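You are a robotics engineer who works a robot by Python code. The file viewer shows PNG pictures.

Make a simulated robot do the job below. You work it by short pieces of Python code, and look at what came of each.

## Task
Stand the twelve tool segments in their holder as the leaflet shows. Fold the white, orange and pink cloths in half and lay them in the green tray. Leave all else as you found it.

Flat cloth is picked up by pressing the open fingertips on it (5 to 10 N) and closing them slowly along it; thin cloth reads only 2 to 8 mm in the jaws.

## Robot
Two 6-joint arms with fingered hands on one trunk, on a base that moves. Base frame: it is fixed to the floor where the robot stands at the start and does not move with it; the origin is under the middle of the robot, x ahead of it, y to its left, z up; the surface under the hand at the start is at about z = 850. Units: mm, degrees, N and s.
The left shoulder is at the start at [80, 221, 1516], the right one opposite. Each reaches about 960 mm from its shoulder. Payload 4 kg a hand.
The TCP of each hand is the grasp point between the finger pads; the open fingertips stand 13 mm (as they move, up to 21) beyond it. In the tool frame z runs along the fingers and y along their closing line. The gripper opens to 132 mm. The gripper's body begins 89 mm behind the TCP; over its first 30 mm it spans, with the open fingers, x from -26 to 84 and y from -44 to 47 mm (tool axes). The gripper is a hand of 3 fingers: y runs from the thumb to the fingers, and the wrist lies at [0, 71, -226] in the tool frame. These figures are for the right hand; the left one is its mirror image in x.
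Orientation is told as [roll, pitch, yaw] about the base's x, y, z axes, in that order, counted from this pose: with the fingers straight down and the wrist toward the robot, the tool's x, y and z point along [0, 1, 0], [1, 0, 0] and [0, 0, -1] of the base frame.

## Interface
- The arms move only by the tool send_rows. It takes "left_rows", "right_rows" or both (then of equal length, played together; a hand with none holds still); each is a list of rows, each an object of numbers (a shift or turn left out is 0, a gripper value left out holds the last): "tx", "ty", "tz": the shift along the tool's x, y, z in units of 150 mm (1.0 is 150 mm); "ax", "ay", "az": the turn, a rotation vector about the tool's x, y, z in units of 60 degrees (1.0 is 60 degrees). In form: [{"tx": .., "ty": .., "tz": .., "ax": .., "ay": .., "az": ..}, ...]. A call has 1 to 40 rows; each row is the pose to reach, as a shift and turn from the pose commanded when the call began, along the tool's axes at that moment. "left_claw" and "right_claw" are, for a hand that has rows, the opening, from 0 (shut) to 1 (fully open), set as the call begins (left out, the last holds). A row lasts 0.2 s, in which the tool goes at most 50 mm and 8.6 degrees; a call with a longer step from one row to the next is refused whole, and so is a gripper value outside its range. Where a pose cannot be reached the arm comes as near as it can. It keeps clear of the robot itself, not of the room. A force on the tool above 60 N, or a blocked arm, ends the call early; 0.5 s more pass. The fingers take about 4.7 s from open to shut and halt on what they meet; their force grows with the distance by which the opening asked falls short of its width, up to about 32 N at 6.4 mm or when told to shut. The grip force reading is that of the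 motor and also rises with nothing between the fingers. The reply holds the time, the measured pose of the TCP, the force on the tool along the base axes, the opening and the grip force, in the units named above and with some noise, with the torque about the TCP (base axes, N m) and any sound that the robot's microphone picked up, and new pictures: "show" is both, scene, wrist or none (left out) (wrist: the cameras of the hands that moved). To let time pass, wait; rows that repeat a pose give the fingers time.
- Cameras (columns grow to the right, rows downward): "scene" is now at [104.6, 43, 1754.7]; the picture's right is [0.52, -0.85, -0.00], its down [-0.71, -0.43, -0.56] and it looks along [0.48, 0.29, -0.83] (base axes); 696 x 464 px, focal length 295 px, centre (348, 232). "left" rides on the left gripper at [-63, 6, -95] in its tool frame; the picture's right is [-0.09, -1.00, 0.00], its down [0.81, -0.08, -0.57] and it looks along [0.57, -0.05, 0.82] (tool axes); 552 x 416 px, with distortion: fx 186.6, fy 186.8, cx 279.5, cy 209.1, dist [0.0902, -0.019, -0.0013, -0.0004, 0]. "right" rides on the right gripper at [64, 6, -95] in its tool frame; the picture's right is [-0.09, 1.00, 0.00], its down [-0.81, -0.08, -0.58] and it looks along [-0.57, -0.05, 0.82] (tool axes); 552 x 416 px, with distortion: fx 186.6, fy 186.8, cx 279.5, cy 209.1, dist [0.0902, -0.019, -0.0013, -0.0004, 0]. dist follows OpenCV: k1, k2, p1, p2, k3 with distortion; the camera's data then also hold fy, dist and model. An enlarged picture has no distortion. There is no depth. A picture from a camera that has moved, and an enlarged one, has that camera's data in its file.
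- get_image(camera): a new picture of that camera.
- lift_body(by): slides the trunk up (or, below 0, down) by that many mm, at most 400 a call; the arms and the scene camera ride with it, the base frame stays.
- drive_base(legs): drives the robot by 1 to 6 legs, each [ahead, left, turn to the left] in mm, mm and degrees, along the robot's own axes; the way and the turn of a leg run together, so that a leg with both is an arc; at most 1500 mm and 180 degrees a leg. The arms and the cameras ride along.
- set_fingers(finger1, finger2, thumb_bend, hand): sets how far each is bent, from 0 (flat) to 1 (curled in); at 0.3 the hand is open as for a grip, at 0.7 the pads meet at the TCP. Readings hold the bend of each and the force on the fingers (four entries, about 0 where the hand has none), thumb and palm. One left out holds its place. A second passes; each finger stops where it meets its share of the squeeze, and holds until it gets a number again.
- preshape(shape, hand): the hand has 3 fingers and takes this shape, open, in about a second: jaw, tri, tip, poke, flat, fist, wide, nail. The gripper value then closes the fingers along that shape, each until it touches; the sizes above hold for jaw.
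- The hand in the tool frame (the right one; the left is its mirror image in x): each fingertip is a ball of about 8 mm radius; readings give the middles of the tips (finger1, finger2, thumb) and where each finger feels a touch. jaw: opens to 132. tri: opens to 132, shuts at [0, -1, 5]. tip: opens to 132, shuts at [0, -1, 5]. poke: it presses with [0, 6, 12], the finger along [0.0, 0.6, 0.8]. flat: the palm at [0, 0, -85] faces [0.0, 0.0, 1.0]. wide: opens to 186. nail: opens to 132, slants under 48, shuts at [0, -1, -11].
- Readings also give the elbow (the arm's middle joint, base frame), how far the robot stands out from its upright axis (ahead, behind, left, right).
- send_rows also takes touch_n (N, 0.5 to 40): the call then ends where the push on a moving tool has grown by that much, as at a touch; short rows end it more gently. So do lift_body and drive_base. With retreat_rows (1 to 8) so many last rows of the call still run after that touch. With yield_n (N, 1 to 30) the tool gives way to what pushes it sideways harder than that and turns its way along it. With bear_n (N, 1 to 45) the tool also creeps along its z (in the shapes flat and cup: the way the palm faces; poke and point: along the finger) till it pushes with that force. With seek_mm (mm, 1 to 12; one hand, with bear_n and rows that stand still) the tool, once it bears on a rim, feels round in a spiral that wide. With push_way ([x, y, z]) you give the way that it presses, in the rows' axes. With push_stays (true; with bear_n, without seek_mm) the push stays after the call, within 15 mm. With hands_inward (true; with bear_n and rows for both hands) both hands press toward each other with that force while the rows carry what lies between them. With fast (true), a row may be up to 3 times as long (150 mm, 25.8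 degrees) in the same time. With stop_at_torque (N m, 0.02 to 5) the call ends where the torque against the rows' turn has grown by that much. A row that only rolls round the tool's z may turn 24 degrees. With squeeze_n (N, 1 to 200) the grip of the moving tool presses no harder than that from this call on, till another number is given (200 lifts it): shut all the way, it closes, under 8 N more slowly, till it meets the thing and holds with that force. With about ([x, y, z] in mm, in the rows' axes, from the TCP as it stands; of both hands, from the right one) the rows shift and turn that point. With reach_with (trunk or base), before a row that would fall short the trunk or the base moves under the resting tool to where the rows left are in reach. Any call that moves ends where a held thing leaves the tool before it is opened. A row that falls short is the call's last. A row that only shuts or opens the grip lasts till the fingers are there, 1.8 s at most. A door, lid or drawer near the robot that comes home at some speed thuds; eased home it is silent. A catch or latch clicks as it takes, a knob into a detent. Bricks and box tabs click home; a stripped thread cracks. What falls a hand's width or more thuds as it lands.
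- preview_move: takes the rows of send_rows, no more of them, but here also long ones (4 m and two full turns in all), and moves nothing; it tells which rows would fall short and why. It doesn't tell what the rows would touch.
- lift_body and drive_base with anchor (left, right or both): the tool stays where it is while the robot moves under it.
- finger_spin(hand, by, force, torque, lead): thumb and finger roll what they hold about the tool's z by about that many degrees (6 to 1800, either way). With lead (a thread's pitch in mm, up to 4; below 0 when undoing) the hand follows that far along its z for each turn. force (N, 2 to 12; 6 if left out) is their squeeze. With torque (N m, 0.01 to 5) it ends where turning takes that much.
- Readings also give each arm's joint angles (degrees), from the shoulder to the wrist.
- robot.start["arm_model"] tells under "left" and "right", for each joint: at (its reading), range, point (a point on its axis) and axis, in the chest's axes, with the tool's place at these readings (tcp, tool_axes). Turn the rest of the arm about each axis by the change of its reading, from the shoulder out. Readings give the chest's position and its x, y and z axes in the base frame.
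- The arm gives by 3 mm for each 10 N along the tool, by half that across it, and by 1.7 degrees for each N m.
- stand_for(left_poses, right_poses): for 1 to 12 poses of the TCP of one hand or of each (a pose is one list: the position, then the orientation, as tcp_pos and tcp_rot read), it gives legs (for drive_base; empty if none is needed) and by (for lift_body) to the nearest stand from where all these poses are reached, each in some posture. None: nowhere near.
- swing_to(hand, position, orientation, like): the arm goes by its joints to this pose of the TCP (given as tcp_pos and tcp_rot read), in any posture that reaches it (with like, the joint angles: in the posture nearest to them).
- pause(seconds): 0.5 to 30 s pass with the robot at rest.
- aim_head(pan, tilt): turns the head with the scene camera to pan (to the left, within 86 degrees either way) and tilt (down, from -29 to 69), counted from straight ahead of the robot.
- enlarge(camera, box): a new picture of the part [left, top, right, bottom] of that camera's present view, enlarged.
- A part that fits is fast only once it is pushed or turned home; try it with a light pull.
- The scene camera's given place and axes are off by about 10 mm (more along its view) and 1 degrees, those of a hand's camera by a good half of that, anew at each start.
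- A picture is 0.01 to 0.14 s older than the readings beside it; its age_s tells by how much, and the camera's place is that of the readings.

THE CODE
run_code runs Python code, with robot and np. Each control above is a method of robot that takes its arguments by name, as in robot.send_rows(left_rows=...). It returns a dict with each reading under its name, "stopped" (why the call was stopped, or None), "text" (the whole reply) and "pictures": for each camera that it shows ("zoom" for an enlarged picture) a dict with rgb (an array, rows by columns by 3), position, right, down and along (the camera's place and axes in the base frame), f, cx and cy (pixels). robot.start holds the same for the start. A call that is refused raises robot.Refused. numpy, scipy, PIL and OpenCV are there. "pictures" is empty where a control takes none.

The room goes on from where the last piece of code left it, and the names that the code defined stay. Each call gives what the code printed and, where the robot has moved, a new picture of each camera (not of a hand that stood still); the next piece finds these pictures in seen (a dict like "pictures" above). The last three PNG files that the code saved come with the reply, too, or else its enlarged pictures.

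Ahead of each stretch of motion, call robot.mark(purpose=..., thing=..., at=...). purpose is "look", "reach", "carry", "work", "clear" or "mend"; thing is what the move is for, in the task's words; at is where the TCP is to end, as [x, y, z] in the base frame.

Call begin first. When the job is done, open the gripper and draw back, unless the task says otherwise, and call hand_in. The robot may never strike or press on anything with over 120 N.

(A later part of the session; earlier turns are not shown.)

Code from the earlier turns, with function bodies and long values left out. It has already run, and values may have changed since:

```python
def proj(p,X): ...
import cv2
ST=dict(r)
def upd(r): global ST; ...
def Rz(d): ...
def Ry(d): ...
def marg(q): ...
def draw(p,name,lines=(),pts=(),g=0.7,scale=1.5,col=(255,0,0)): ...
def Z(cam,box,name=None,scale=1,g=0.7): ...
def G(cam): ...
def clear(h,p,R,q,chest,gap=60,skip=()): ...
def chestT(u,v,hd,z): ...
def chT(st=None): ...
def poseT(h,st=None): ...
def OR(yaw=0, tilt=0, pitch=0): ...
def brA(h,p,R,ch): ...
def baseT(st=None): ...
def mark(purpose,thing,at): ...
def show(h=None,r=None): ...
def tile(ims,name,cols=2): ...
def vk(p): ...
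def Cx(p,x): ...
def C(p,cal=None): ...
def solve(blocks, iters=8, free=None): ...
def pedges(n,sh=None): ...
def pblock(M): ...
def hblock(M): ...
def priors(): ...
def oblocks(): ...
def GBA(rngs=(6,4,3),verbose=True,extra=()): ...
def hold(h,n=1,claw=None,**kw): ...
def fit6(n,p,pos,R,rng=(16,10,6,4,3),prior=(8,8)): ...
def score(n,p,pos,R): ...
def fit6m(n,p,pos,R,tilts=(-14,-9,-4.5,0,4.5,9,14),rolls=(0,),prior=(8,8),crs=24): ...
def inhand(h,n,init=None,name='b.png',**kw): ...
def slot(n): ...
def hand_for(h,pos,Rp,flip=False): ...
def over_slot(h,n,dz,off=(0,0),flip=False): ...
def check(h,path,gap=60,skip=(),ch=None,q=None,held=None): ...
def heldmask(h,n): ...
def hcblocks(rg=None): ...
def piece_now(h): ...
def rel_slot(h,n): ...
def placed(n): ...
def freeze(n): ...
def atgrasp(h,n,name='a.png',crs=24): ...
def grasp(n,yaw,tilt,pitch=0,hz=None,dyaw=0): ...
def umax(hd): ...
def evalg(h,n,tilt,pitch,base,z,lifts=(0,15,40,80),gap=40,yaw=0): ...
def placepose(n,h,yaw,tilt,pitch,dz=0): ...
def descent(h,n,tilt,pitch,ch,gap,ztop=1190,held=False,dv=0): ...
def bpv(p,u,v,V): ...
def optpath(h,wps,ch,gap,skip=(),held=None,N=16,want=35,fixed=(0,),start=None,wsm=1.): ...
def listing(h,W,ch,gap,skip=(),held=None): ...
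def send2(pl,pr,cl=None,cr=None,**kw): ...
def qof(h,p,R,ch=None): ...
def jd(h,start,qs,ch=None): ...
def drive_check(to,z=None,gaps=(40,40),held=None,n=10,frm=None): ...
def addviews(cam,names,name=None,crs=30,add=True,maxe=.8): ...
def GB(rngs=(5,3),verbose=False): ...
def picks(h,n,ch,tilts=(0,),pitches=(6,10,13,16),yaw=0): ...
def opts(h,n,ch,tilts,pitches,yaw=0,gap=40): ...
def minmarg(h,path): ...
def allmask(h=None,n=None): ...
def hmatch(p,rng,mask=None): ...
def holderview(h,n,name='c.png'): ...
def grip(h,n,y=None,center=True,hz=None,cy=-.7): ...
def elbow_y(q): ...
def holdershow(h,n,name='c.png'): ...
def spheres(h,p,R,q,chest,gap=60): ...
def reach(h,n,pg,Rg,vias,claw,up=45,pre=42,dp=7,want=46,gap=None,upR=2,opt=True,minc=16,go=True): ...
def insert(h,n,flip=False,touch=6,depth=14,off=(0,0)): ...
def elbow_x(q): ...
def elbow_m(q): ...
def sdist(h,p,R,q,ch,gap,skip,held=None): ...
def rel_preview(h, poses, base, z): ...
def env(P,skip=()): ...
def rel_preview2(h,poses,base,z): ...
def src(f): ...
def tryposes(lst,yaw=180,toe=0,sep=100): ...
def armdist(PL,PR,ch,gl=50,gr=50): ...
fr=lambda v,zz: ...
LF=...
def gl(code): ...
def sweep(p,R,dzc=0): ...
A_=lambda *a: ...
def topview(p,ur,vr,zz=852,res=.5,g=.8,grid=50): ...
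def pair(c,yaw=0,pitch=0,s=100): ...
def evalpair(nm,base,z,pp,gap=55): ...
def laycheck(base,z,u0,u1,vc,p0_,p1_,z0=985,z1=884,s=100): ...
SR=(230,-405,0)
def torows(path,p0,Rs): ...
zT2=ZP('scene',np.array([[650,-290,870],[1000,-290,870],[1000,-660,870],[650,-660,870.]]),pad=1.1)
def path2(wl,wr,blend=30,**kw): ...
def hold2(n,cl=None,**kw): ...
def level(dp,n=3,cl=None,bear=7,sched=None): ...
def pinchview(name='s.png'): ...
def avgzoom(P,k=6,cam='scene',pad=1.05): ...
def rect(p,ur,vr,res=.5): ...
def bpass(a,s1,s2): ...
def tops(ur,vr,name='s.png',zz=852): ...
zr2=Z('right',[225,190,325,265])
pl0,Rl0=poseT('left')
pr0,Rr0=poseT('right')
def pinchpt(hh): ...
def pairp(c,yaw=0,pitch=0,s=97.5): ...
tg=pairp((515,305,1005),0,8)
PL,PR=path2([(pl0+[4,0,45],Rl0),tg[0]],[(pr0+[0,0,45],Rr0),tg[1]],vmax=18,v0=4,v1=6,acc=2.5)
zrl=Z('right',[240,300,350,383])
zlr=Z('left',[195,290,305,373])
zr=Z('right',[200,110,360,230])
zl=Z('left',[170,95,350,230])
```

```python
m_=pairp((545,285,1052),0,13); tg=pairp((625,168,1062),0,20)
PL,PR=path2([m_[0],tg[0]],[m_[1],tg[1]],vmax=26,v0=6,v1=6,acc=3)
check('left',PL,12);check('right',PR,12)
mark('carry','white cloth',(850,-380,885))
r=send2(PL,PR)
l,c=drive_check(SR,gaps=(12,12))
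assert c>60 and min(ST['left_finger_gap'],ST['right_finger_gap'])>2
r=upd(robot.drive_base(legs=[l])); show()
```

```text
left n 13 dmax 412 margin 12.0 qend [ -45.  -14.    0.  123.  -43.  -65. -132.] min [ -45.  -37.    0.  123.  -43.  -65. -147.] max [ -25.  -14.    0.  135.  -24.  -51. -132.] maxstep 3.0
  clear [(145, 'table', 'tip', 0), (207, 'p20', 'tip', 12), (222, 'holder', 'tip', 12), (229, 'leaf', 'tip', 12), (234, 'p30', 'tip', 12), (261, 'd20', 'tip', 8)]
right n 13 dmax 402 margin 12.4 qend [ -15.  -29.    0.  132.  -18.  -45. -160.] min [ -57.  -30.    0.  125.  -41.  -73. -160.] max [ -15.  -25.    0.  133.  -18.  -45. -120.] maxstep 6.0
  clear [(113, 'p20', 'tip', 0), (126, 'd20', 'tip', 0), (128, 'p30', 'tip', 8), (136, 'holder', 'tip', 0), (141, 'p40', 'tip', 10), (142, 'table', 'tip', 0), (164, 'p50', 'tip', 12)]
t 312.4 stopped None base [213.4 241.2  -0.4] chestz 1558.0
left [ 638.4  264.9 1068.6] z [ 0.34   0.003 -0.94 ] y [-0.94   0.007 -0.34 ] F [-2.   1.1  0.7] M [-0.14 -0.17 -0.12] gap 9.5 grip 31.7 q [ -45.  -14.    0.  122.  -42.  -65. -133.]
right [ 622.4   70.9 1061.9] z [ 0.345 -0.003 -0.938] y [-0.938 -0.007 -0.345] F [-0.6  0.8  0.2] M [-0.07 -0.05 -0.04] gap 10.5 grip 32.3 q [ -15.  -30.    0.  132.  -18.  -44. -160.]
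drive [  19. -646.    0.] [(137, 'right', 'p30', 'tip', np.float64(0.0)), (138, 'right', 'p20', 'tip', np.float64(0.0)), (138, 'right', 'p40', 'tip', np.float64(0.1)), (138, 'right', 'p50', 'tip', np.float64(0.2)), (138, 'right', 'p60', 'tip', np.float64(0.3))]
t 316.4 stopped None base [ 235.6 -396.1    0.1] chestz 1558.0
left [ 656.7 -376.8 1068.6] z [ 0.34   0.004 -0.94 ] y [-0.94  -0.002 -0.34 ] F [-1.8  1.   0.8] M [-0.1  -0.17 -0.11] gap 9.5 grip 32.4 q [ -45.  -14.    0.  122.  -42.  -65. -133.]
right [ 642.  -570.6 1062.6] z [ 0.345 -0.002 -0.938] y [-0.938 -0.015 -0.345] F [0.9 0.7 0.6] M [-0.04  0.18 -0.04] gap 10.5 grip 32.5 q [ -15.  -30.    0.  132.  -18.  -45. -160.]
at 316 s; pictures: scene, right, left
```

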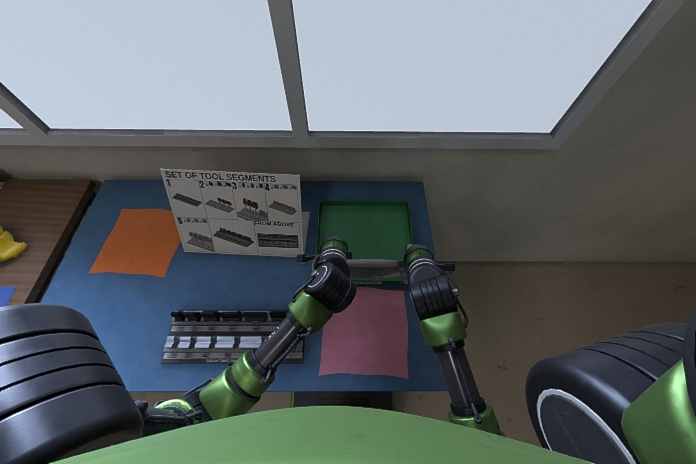

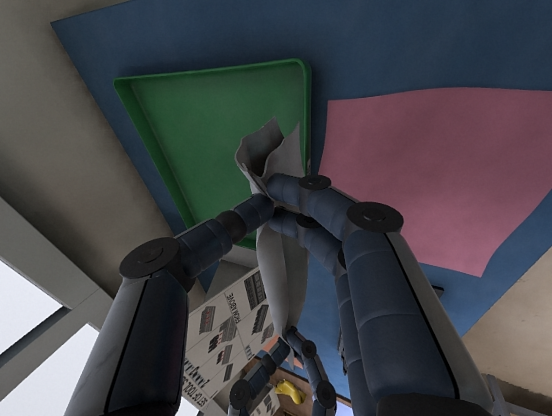

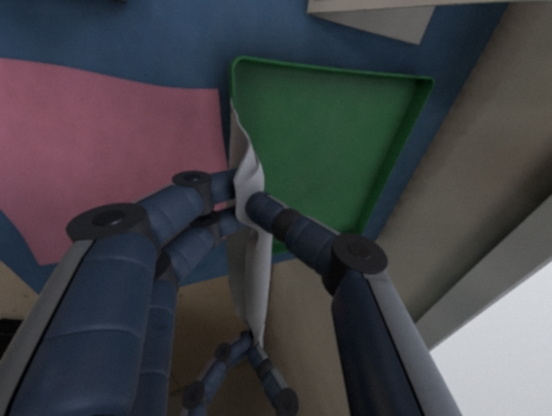

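```python
zs=Z('scene',[300,190,440,295]); gl_,gr_=G('left'),G('right')
tile([topview(zs,(640,1010),(-665,-280),883,res=.55)[0],topview(zT2,(640,1010),(-665,-280),854,res=.55)[0]],'a.png')
zz=Z('scene',[335,245,420,302]); c=C(zz)
pp=[poseT(hh)[0]+poseT(hh)[1]@pinchpt(hh) for hh in ('left','right')]; print(np.round(pp,1))
draw(c,'b.png',g=.7,scale=1.8,lines=[np.array([pp[0]+[0,20,-d_],pp[1]+[0,-20,-d_]]) for d_ in (0,90,110,130)])
```

```text
[[ 643.3 -376.8 1061.8]
 [ 645.3 -570.6 1062.5]]
at 317 s; pictures: a.png, b.png
```

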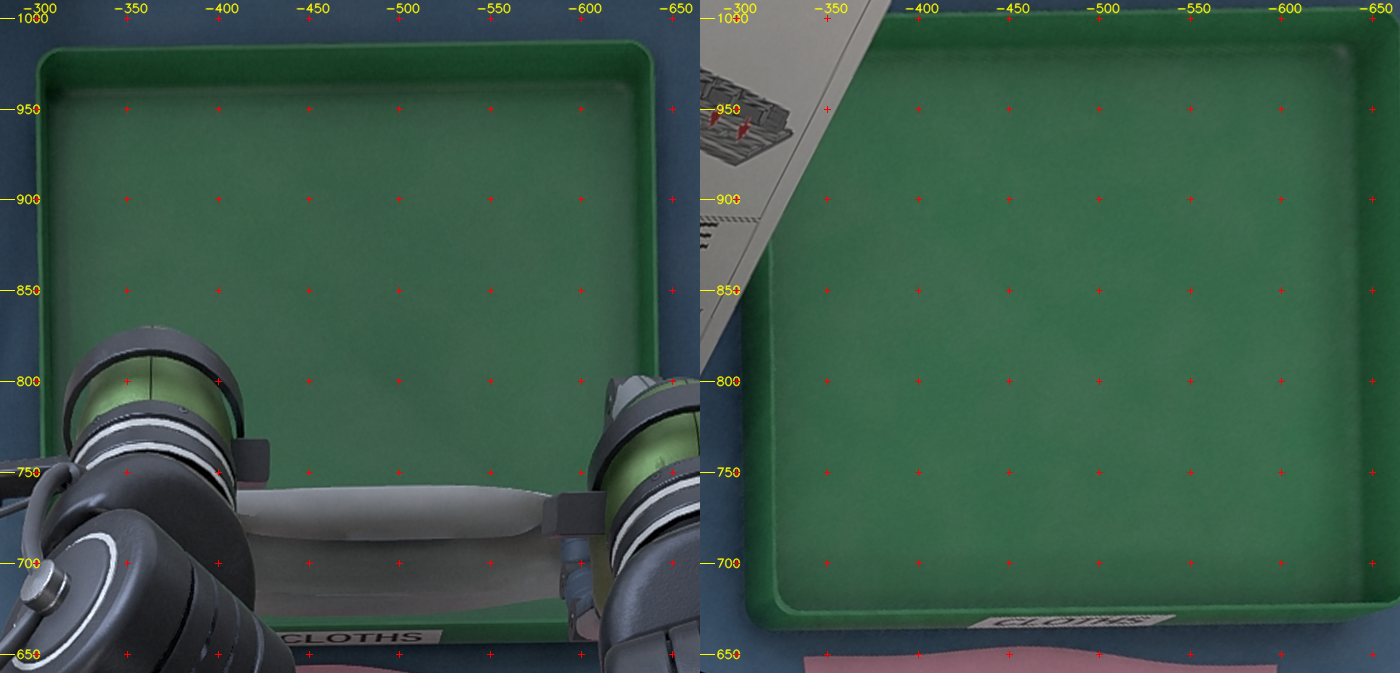

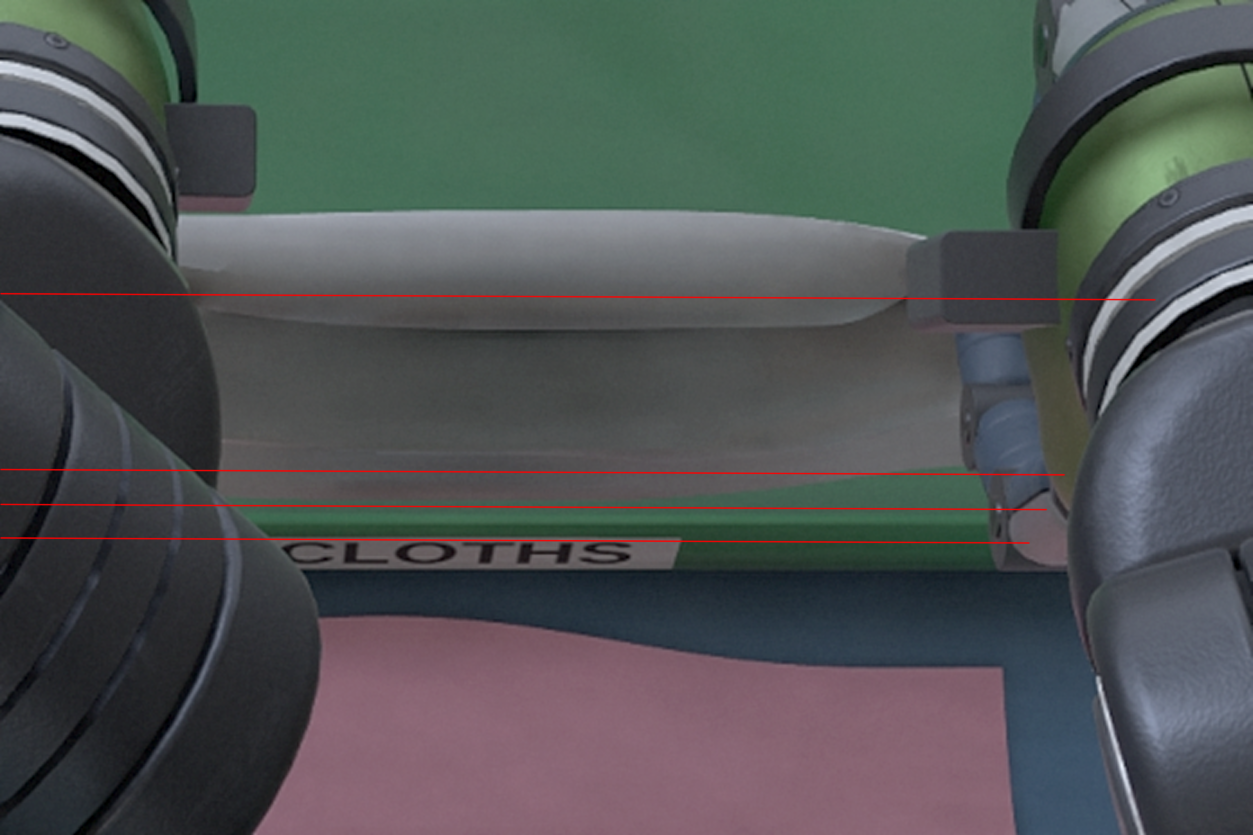

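```python
def laypath(ue,vc,zf=854,yaw=0,L=108,p0_=24,p1_=27,over=6,s=97):
    top=(ue-4,vc,zf+L+14); w=[(top,p0_),((ue-27,vc,zf+L-8),p0_),((ue-70,vc,zf+58),(p0_+p1_)/2),((ue-L+4-over,vc,zf+29),p1_)]
    return [pairp(c_,yaw,pt_,s) for c_,pt_ in w]
LP=laypath(962,-474,yaw=-1)
for k,pp in enumerate(LP): evalpair(str(k),baseT(),1558,pp,12)
m_=pairp((800,-474,1025),-1,23,97)
PL,PR=path2([m_[0],LP[0][0]],[m_[1],LP[0][1]],blend=80,vmax=30,v0=6,v1=4,acc=3)
check('left',PL,12);check('right',PR,12)
```

```text
0 left [ -22.   27.    0.   57.  -44.  -28. -130.] d 668 m 42 elb 261 145 [(33, 'leaf', 'cam'), (72, 'frame', 'finger')]
0 right [  -6.   16.    0.   71.  -15.  -24. -163.] d 628 m 9 elb 214 207 [(82, 'tray', 'tip'), (93, 'frame', 'finger')]
   arms [(95, 'block', 'block')]
1 left [ -23.   23.    0.   58.  -47.  -27. -126.] d 664 m 46 elb 243 150 [(28, 'leaf', 'cam'), (71, 'tray', 'tip')]
1 right [  -6.   13.    0.   72.  -17.  -22. -161.] d 626 m 11 elb 194 208 [(72, 'tray', 'tip'), (119, 'frame', 'finger')]
   arms [(95, 'block', 'block')]
2 left [ -25.   17.    0.   59.  -61.  -25. -111.] d 662 m 57 elb 209 158 [(24, 'leaf', 'cam'), (46, 'tray', 'tip')]
2 right [  -7.    7.    0.   72.  -29.  -15. -149.] d 626 m 23 elb 156 211 [(38, 'tray', 'tip'), (174, 'frame', 'finger')]
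   arms [(95, 'block', 'block')]
3 left [-28.  12.   0.  60. -73. -25. -97.] d 659 m 58 elb 178 167 [(18, 'tray', 'tip'), (27, 'leaf', 'cam')]
3 right [  -8.    2.    0.   72.  -49.  -11. -128.] d 625 m 44 elb 123 214 [(9, 'tray', 'tip'), (224, 'frame', 'finger')]
   arms [(95, 'block', 'block')]
left n 18 dmax 670 margin 25.4 qend [ -21.   27.    0.   56.  -43.  -27. -131.] min [ -44.  -14.    0.   56.  -43.  -64. -141.] max [ -21.   27.    0.  122.  -35.  -27. -131.] maxstep 6.0
  clear [(21, 'leaf', 'cam', 13), (72, 'frame', 'finger', 17), (83, 'tray', 'tip', 17), (104, 'wall', 'finger', 17), (111, 'stand', 'cam', 13), (114, 'table', 'tip', 17), (190, 'p80', 'tip', 0)]
right n 18 dmax 632 margin 7.9 qend [  -6.   17.    0.   70.  -17.  -24. -161.] min [ -15.  -28.    0.   70.  -18.  -44. -164.] max [  -6.   17.    0.  131.  -14.  -24. -160.] maxstep 6.0
  clear [(82, 'tray', 'tip', 17), (93, 'frame', 'finger', 17), (107, 'table', 'tip', 17), (125, 'wall', 'finger', 17), (254, 'leaf', 'block', 14), (328, 'holder', 'tip', 0), (328, 'p80', 'tip', 0)]
at 317 s; pictures: none, as the robot has not moved
```

```python
LP=laypath(962,-477,yaw=-0.5); m_=pairp((800,-477,1025),-0.5,23,97)
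PL,PR=path2([m_[0],LP[0][0]],[m_[1],LP[0][1]],blend=80,vmax=30,v0=6,v1=3,acc=3)
check('left',PL,12);check('right',PR,12)
r=send2(PL,PR)
zs=Z('scene',[300,170,440,275],'a.png',scale=1.8,g=.8)
PL,PR=path2([x[0] for x in LP[1:]],[x[1] for x in LP[1:]],blend=25,vmax=13,v0=4,v1=4,acc=2)
r=send2(PL,PR)
gl_,gr_,zs=tops((660,1000),(-650,-290),zz=856)
```

```text
left n 19 dmax 670 margin 25.3 qend [ -22.   27.    0.   55.  -44.  -27. -129.] min [ -44.  -14.    0.   55.  -44.  -64. -139.] max [ -22.   27.    0.  122.  -36.  -27. -129.] maxstep 6.0
  clear [(25, 'leaf', 'cam', 14), (72, 'frame', 'finger', 18), (84, 'tray', 'tip', 18), (104, 'wall', 'finger', 18), (114, 'table', 'tip', 18), (115, 'stand', 'cam', 13), (190, 'p80', 'tip', 0)]
right n 19 dmax 632 margin 6.0 qend [  -6.   17.    0.   70.  -14.  -24. -164.] min [ -15.  -29.    0.   70.  -18.  -44. -166.] max [  -6.   17.    0.  131.  -12.  -24. -160.] maxstep 5.0
  clear [(82, 'tray', 'tip', 18), (93, 'frame', 'finger', 18), (107, 'table', 'tip', 18), (124, 'wall', 'finger', 18), (257, 'leaf', 'block', 16), (328, 'holder', 'tip', 0), (328, 'p80', 'tip', 0)]
t 321.2 stopped None base [ 235.6 -396.4    0.1] chestz 1558.0
left [ 972.  -381.8  983.4] z [ 0.408 -0.001 -0.913] y [-0.913  0.01  -0.408] F [-1.8  1.7  0.4] M [-0.21 -0.15 -0.2 ] gap 9.5 grip 31.3 q [ -22.   27.    0.   56.  -44.  -28. -130.]
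right [ 954.1 -575.7  975.4] z [ 0.404 -0.005 -0.915] y [-0.915  0.006 -0.404] F [-0.   0.6  0.5] M [-0.02  0.05 -0.03] gap 10.5 grip 31.3 q [  -6.   17.    0.   70.  -14.  -24. -164.]
t 324.9 stopped None base [ 235.6 -396.4    0.1] chestz 1558.0
left [ 865.5 -380.6  892.1] z [ 0.451 -0.003 -0.893] y [-0.893  0.006 -0.451] F [-1.1  1.5  0.5] M [-0.15 -0.06 -0.16] gap 9.5 grip 32.5 q [-27.  13.   0.  60. -72. -26. -98.]
right [ 848.5 -573.5  882.4] z [ 0.454 -0.    -0.891] y [-0.891  0.008 -0.454] F [0.3 0.2 0.7] M [0.02 0.09 0.  ] gap 10.5 grip 31.5 q [  -8.    2.    0.   71.  -49.  -10. -128.]
at 325 s; pictures: scene, right, left, a.png, s.png
```

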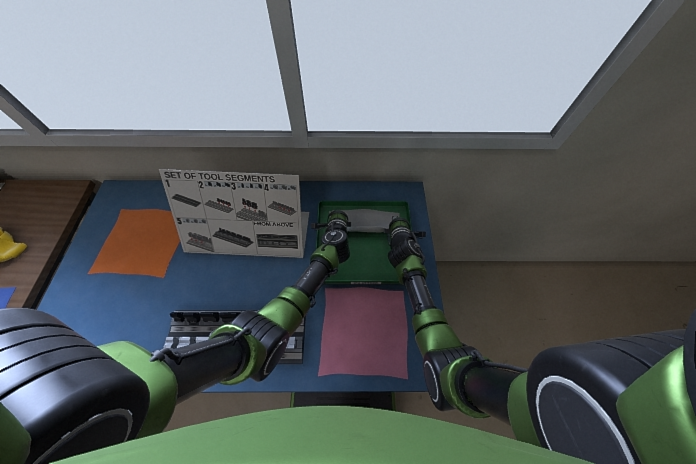

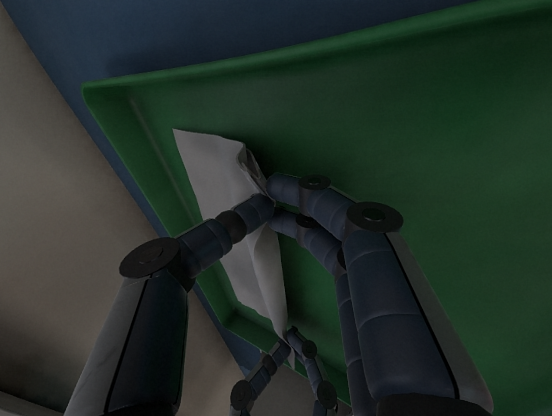

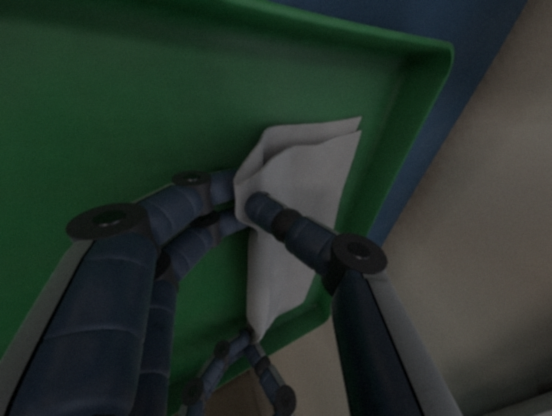

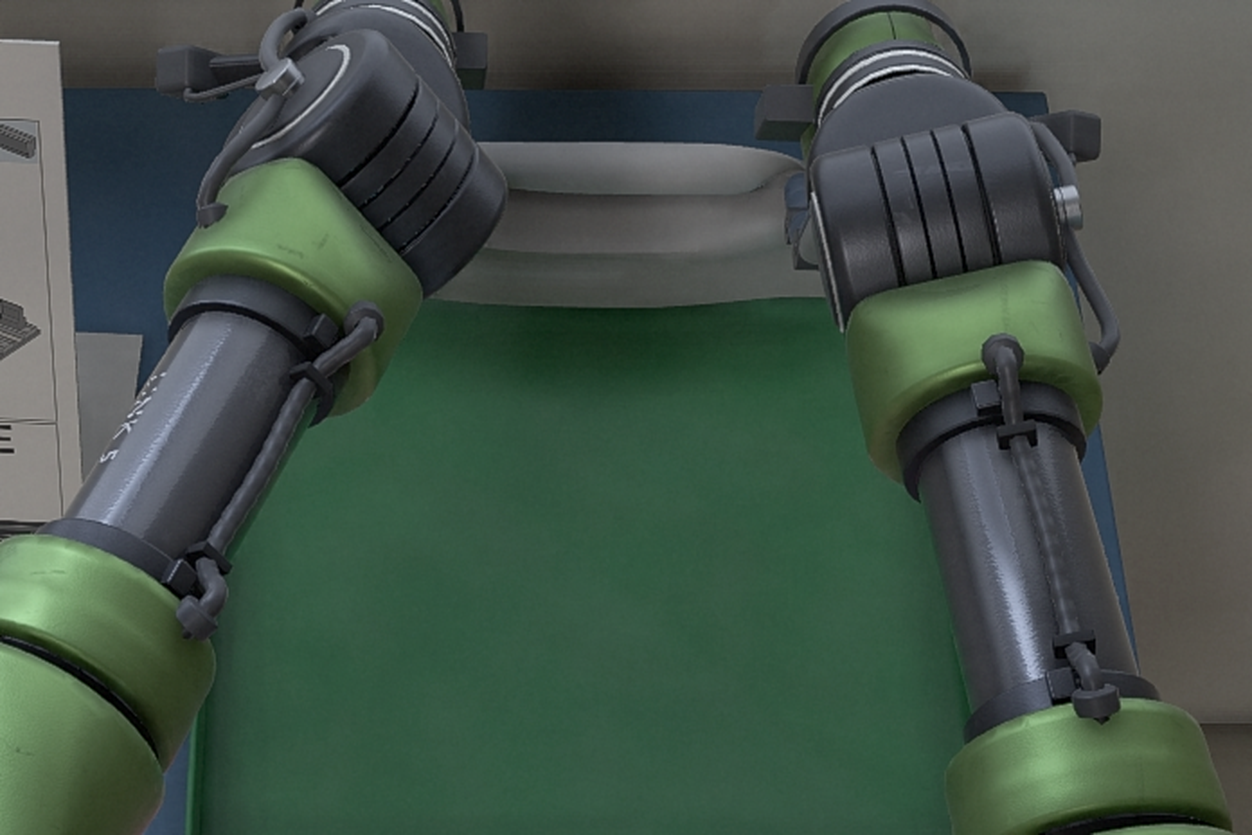

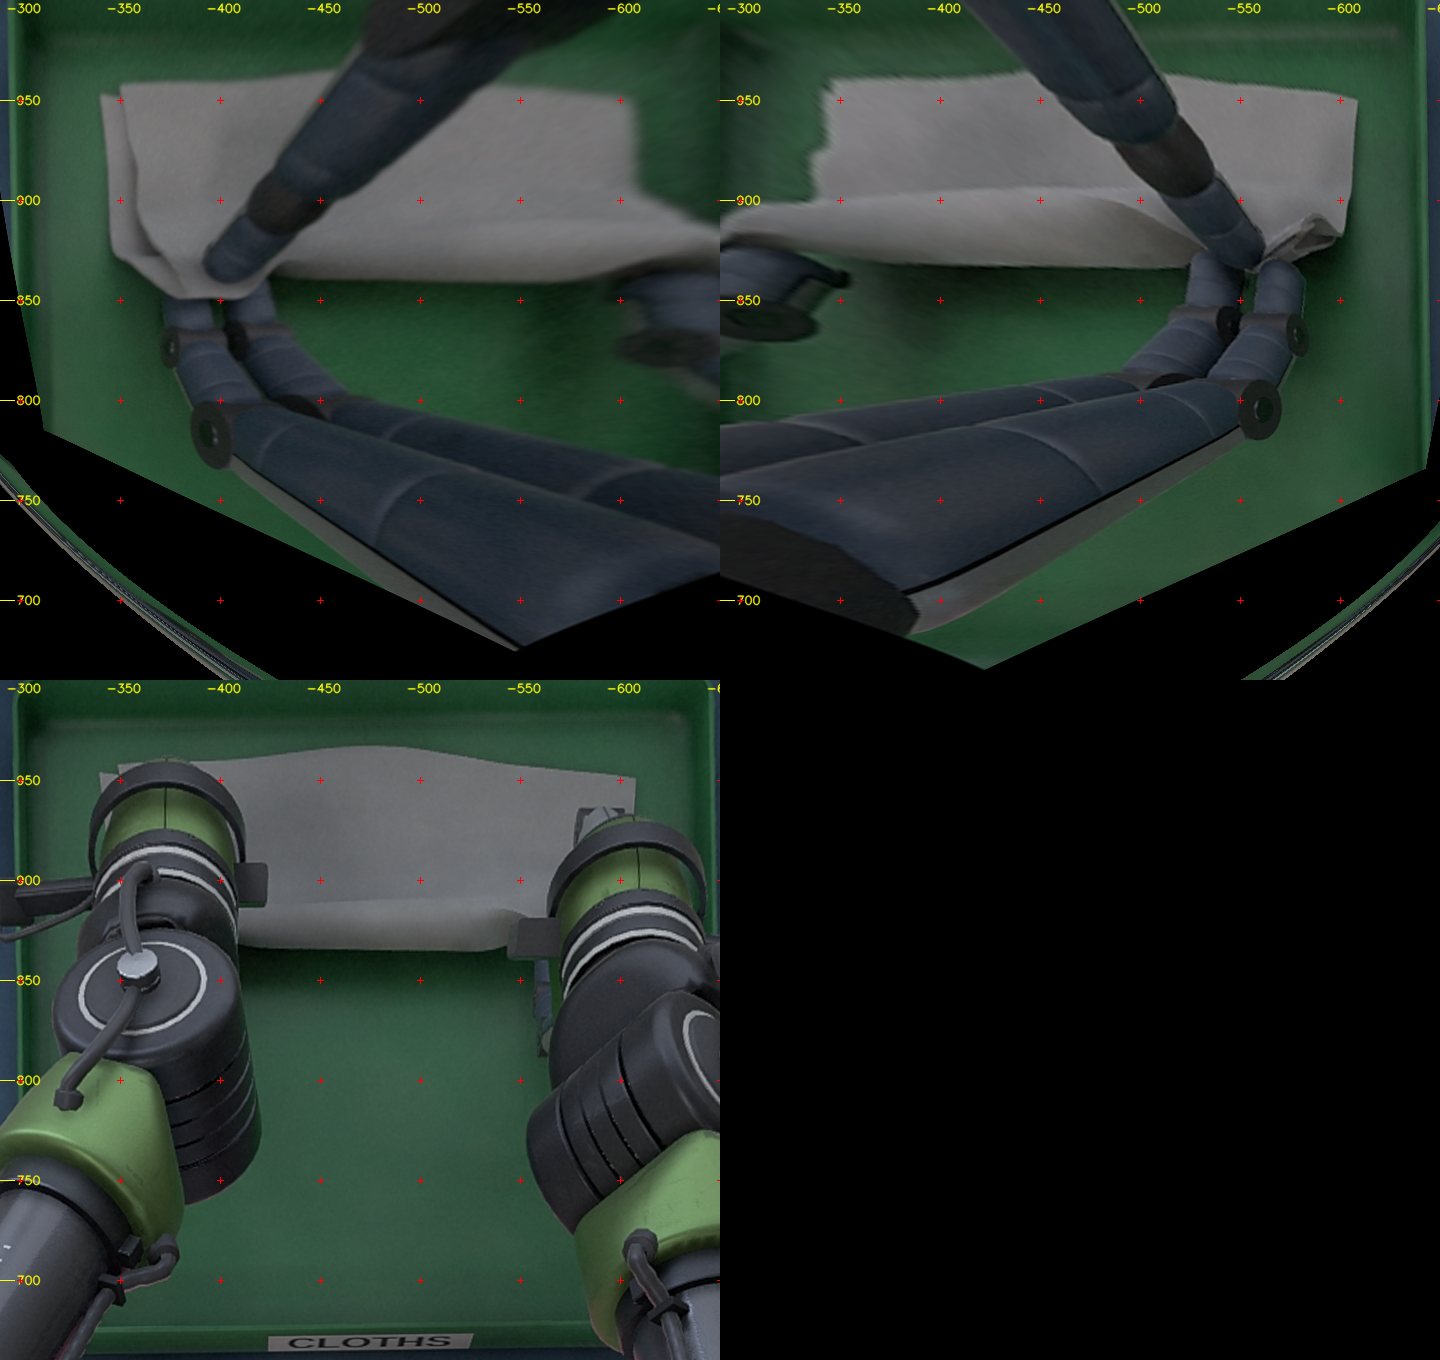

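```python
def release(back=70,up=85,claw=.24):
    pl0,Rl0=poseT('left'); pr0,Rr0=poseT('right')
    f=lambda p,R:[(p+[-20,0,4],R),(p+[-45,0,25],Ry(2)@R),(p+[-back,0,up],Ry(5)@R)]
    PL,PR=path2(f(pl0,Rl0),f(pr0,Rr0),blend=15,vmax=28,v0=4,v1=10,acc=3)
    PL=[(pl0,Rl0)]*3+PL; PR=[(pr0,Rr0)]*3+PR
    check('left',PL,claw*132); check('right',PR,claw*132)
    return PL,PR
PL,PR=release()
mark('clear','white cloth',PL[-1][0]); r=send2(PL,PR,cl=.24,cr=.24)
gl_,gr_,zs=tops((660,1000),(-650,-290),zz=857)
```

```text
left n 12 dmax 658 margin 40.4 qend [ -31.    1.    0.   92.  -41.  -42. -132.] min [ -31.    1.    0.   60.  -72.  -42. -132.] max [-27.  12.   0.  92. -41. -26. -98.] maxstep 6.0
  clear [(14, 'tray', 'tip', 0), (18, 'table', 'tip', 0), (31, 'leaf', 'cam', 0), (99, 'stand', 'tip', 0), (161, 'p80', 'fore', 5), (200, 'd80', 'fore', 11)]
right n 12 dmax 627 margin 11.6 qend [  -9.  -10.    0.  101.  -17.  -31. -160.] min [  -9.  -10.    0.   71.  -49.  -31. -160.] max [  -8.    2.    0.  101.  -17.  -10. -128.] maxstep 7.0
  clear [(4, 'tray', 'tip', 0), (8, 'table', 'tip', 0), (221, 'frame', 'finger', 0), (232, 'wall', 'finger', 0), (264, 'leaf', 'block', 0)]
t 328.6 stopped None base [ 235.6 -396.4    0.1] chestz 1558.0
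left [ 794.6 -380.7  976.4] z [ 0.371 -0.003 -0.928] y [-0.928  0.006 -0.371] F [-0.9  1.4  0.8] M [-0.12  0.   -0.13] gap 31.6 grip 0.1 q [ -31.    1.    0.   92.  -41.  -42. -131.]
right [ 777.9 -573.7  966.8] z [ 0.376 -0.003 -0.927] y [-0.926  0.011 -0.376] F [ 0.8  0.3 -0.8] M [-0.02  0.04 -0.03] gap 31.6 grip 0.0 q [  -9.  -10.    0.  101.  -18.  -30. -160.]
at 329 s; pictures: scene, right, left, s.png
```

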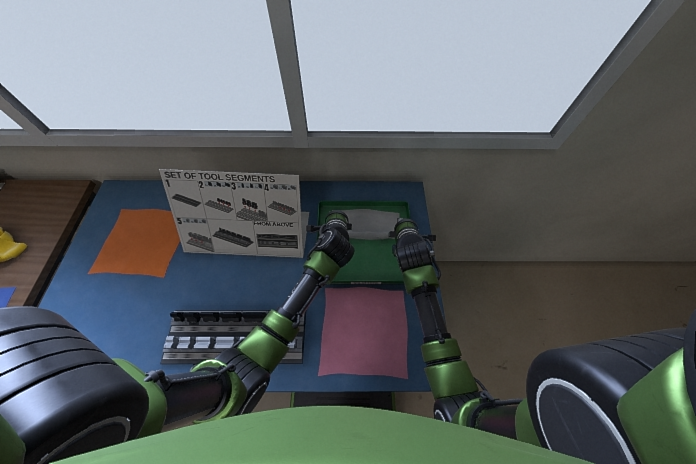

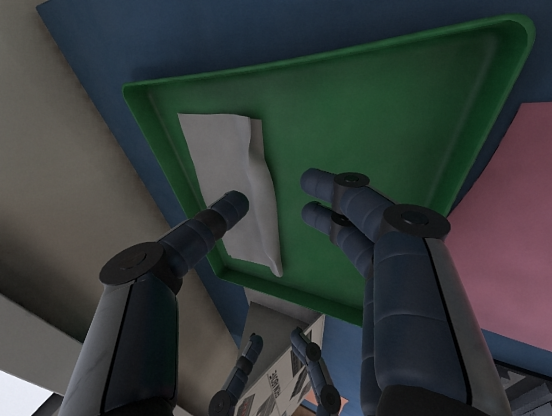

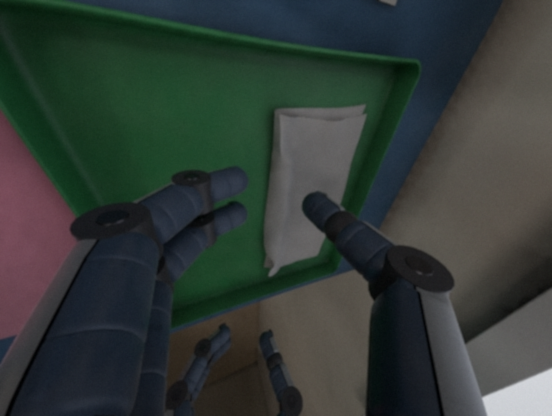

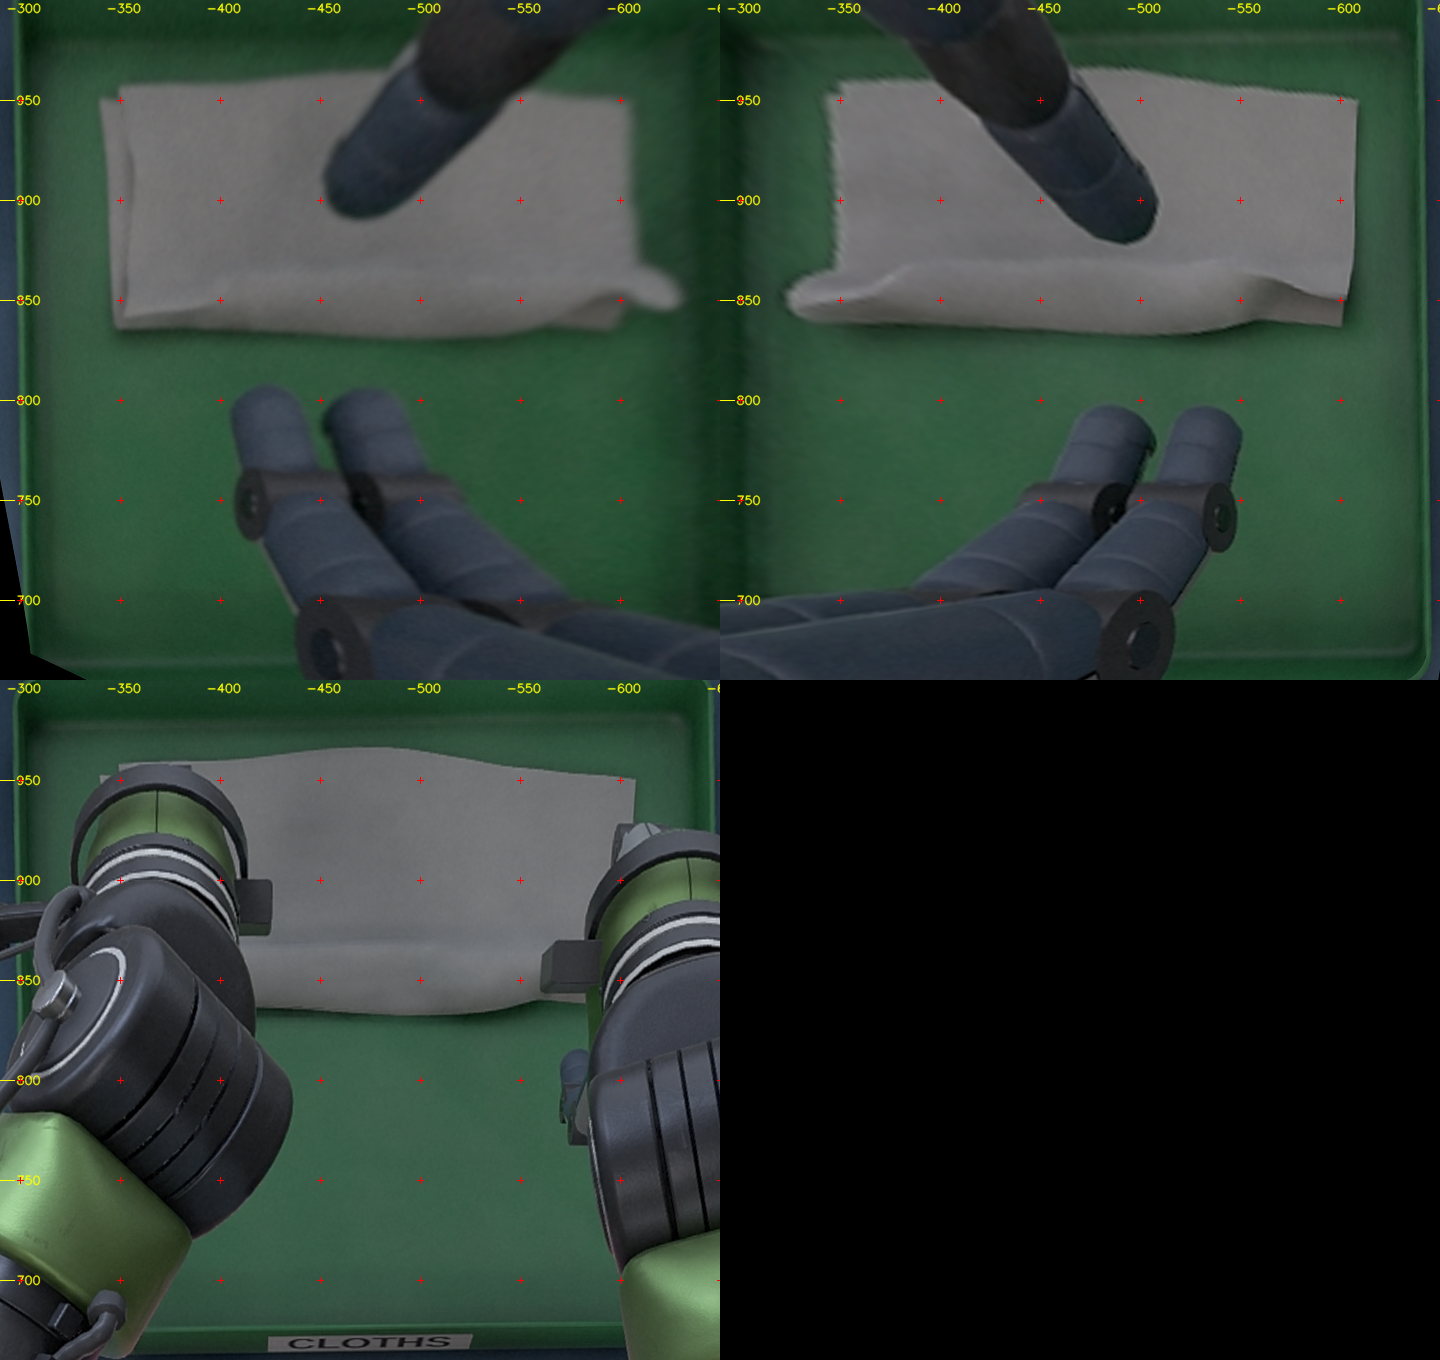

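```python
p,R=poseT('right'); nm,P,r_=spheres('right',p,R,qof('right',p,R),chT(),55)
print([(k,(R.T@(x-p)).round().tolist(),rr) for k,x,rr in zip(nm,P,r_) if k in('cam','body','block')])
def overl(zz,hh,sc=1.0,gap=32):
    c=C(zz); p,R=poseT(hh); nm,P,r_=spheres(hh,p,R,qof(hh,p,R),chT(),gap)
    im=draw(c,None,lines=[np.array([LF[k] for k in('BR','BL','TL','TR','BR')])],g=.6,scale=sc)
    for k,Pk,rk in zip(nm,P,r_):
        if k not in('cam',): continue
        uv=(proj(c,Pk)[0]+.5)*sc; rr=rk*c['f']/((Pk-c['position'])@np.array(c['along']))*sc
        cv2.circle(im,(int(uv[0]),int(uv[1])),int(rr),(255,255,0),1,cv2.LINE_AA)
    return im
tile([overl(Z('scene',[385,205,460,255]),'right'),overl(Z('scene',[285,200,360,250]),'left')],'a.png')
SO=(345,240,0); chO=chestT(*SO,1558)
for vv,yw in ((228,-2.3),(228,-6),(236,-5),(244,-2.3)):
    p=np.array([813.7,vv,864.5]); R=Rz(yw)@Ry(.4)@OR(180); q,d=brA('right',p,R,chO); print('R',vv,yw,q.round(),round(d),clear('right',p,R,q,chO,55,('table',))[:2])
for vv,yw in ((426,-2.3),(420,-2.3),(420,0),(424,2)):
    p=np.array([821.5,vv,864.5]); R=Rz(yw)@Ry(.4)@OR(180); q,d=brA('left',p,R,chO); print('L',vv,yw,q.round(),round(d),round(marg(q)))
```

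```text
[('body', [-0.0, -18.0, -112.0], np.float64(29.0)), ('body', [-0.0, -18.0, -135.0], np.float64(29.0)), ('body', [-0.0, -0.0, -112.0], np.float64(29.0)), ('body', [-0.0, 0.0, -135.0], np.float64(29.0)), ('body', [0.0, 20.0, -112.0], np.float64(29.0)), ('body', [0.0, 20.0, -135.0], np.float64(29.0)), ('cam', [68.0, 6.0, -103.0], np.float64(21.0)), ('cam', [40.0, 6.0, -125.0], np.float64(15.0)), ('block', [-32.0, -0.0, -130.0], np.float64(18.0))]
R 228 -2.3 [ -34.    2.    0.   79.  -29.  -51. -131.] 603 [(9, 'leaf', 'cam'), (50, 'stand', 'tip')]
R 228 -6 [ -34.    2.    0.   78.  -31.  -53. -127.] 605 [(12, 'leaf', 'cam'), (52, 'stand', 'tip')]
R 236 -5 [ -35.    3.    0.   77.  -31.  -52. -127.] 607 [(12, 'leaf', 'cam'), (59, 'stand', 'tip')]
R 244 -2.3 [ -36.    3.    0.   77.  -30.  -51. -129.] 609 [(12, 'leaf', 'cam'), (66, 'stand', 'tip')]
L 426 -2.3 [  -6.   -7.    0.   88.   -3.  -42. -175.] 570 -3
L 420 -2.3 [  -7.   -7.    0.   88.   -4.  -42. -173.] 571 -1
L 420 0 [  -7.   -6.    0.   88.   -7.  -42. -169.] 571 3
L 424 2 [  -7.   -6.    0.   88.   -8.  -42. -167.] 571 5
at 329 s; pictures: a.png
```

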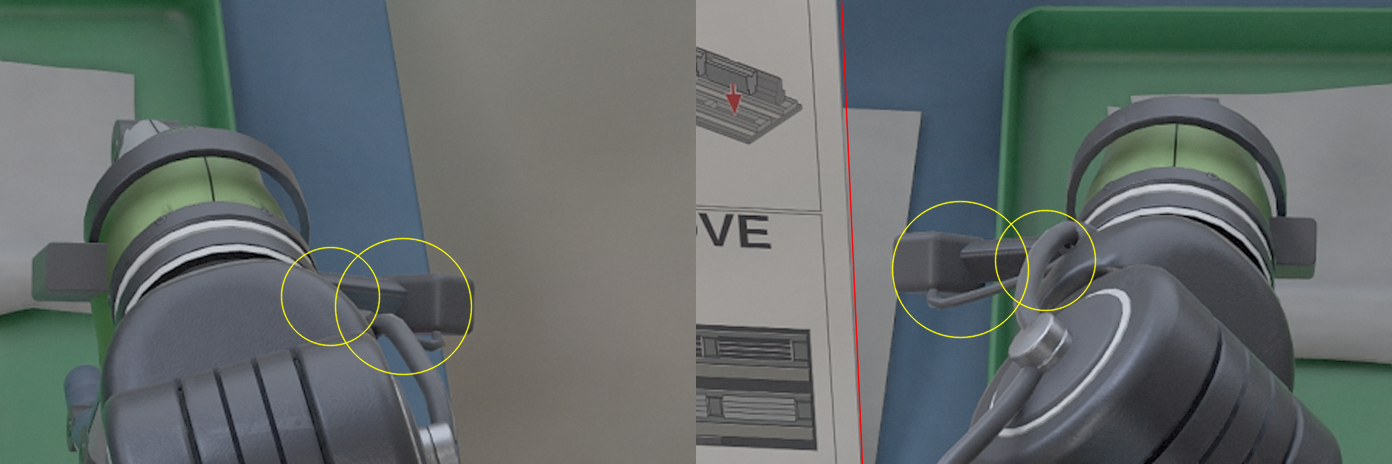

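```python
SO=(345,252,0); bu,bv,bh=baseT()
tg=pair((bu+385,bv+74,990),0,12,96)
evalpair('travel',baseT(),1558,tg)
PL,PR=path2([tg[0]],[tg[1]],vmax=36,v0=10,v1=8,acc=8)
check('left',PL,55);check('right',PR,55)
mark('reach','orange cloth',(821.5,422,865))
r=send2(PL,PR,cl=.42,cr=.42)
l,c=drive_check(SO,gaps=(55,55))
assert c>40
r=upd(robot.drive_base(legs=[l])); show()
gl_,gr_,zs=tops((660,980),(165,490))
```

```text
travel left [ -15.  -29.    0.  123.  -17.  -44. -158.] d 411 m 14 elb -71 260 [(58, 'p80', 'tip'), (76, 'p60', 'tip')]
travel right [ -47.  -17.    0.  114.  -40.  -63. -126.] d 453 m 33 elb 25 273 [(101, 'tray', 'tip'), (152, 'p80', 'tip')]
   arms [(92, 'block', 'block')]
left n 9 dmax 544 margin 10.9 qend [ -13.  -29.    0.  123.  -15.  -43. -161.] min [ -30.  -29.    0.   94.  -40.  -45. -161.] max [ -13.   -1.    0.  123.  -15.  -43. -133.] maxstep 5.0
  clear [(58, 'p80', 'tip', 8), (74, 'tray', 'tip', 2), (76, 'p60', 'tip', 8), (80, 'leaf', 'tip', 3), (101, 'holder', 'tip', 7), (101, 'table', 'tip', 0), (120, 'd80', 'tip', 8)]
right n 9 dmax 511 margin 15.2 qend [ -47.  -16.    0.  114.  -40.  -64. -126.] min [ -47.  -16.    0.  102.  -40.  -64. -157.] max [ -11.  -11.    0.  114.  -20.  -32. -126.] maxstep 6.0
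  clear [(70, 'tray', 'tip', 3), (92, 'table', 'tip', 0), (152, 'p80', 'tip', 8), (156, 'holder', 'tip', 8), (185, 'd80', 'tip', 8), (224, 'leaf', 'tip', 5), (273, 'frame', 'finger', 0)]
t 331.0 stopped None base [ 235.6 -396.4    0.1] chestz 1558.0
left [ 620.9 -226.   989.7] z [ 0.21  -0.004 -0.978] y [-0.978  0.003 -0.21 ] F [-1.7  0.7  0.3] M [-0.03 -0.19 -0.06] gap 54.7 grip 0.0 q [ -13.  -29.    0.  122.  -14.  -43. -162.]
right [ 620.  -417.5  990.4] z [ 0.213  0.    -0.977] y [-0.977 -0.    -0.213] F [ 0.6 -0.5  0.7] M [0.09 0.15 0.02] gap 55.4 grip 0.1 q [ -47.  -16.    0.  114.  -41.  -64. -125.]
drive [110. 648.  -0.] [(58, 'left', 'p80', 'tip', np.float64(0.0)), (65, 'left', 'p60', 'tip', np.float64(0.1)), (72, 'right', 'p80', 'tip', np.float64(0.2)), (72, 'left', 'p50', 'tip', np.float64(0.2)), (79, 'right', 'leaf', 'tip', np.float64(0.9))]
t 339.1 stopped stopped in leg 1: the robot was blocked (the scanner: something stands in the base's way); the commanded pose is now the measured one base [331.9 215.1   0.5] chestz 1558.0
left [719.8 395.6 989.9] z [ 0.21  -0.003 -0.978] y [-0.978 -0.003 -0.21 ] F [-1.2  1.2  0.6] M [-0.12 -0.08 -0.09] gap 54.7 grip 0.1 q [ -13.  -29.    0.  123.  -14.  -43. -162.]
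right [720.1 203.4 990.5] z [ 0.211  0.001 -0.977] y [-0.977 -0.007 -0.211] F [ 0.7 -0.3  0.5] M [0.06 0.13 0.01] gap 55.4 grip 0.1 q [ -47.  -16.    0.  114.  -40.  -64. -126.]
at 339 s; pictures: scene, right, left, s.png
```

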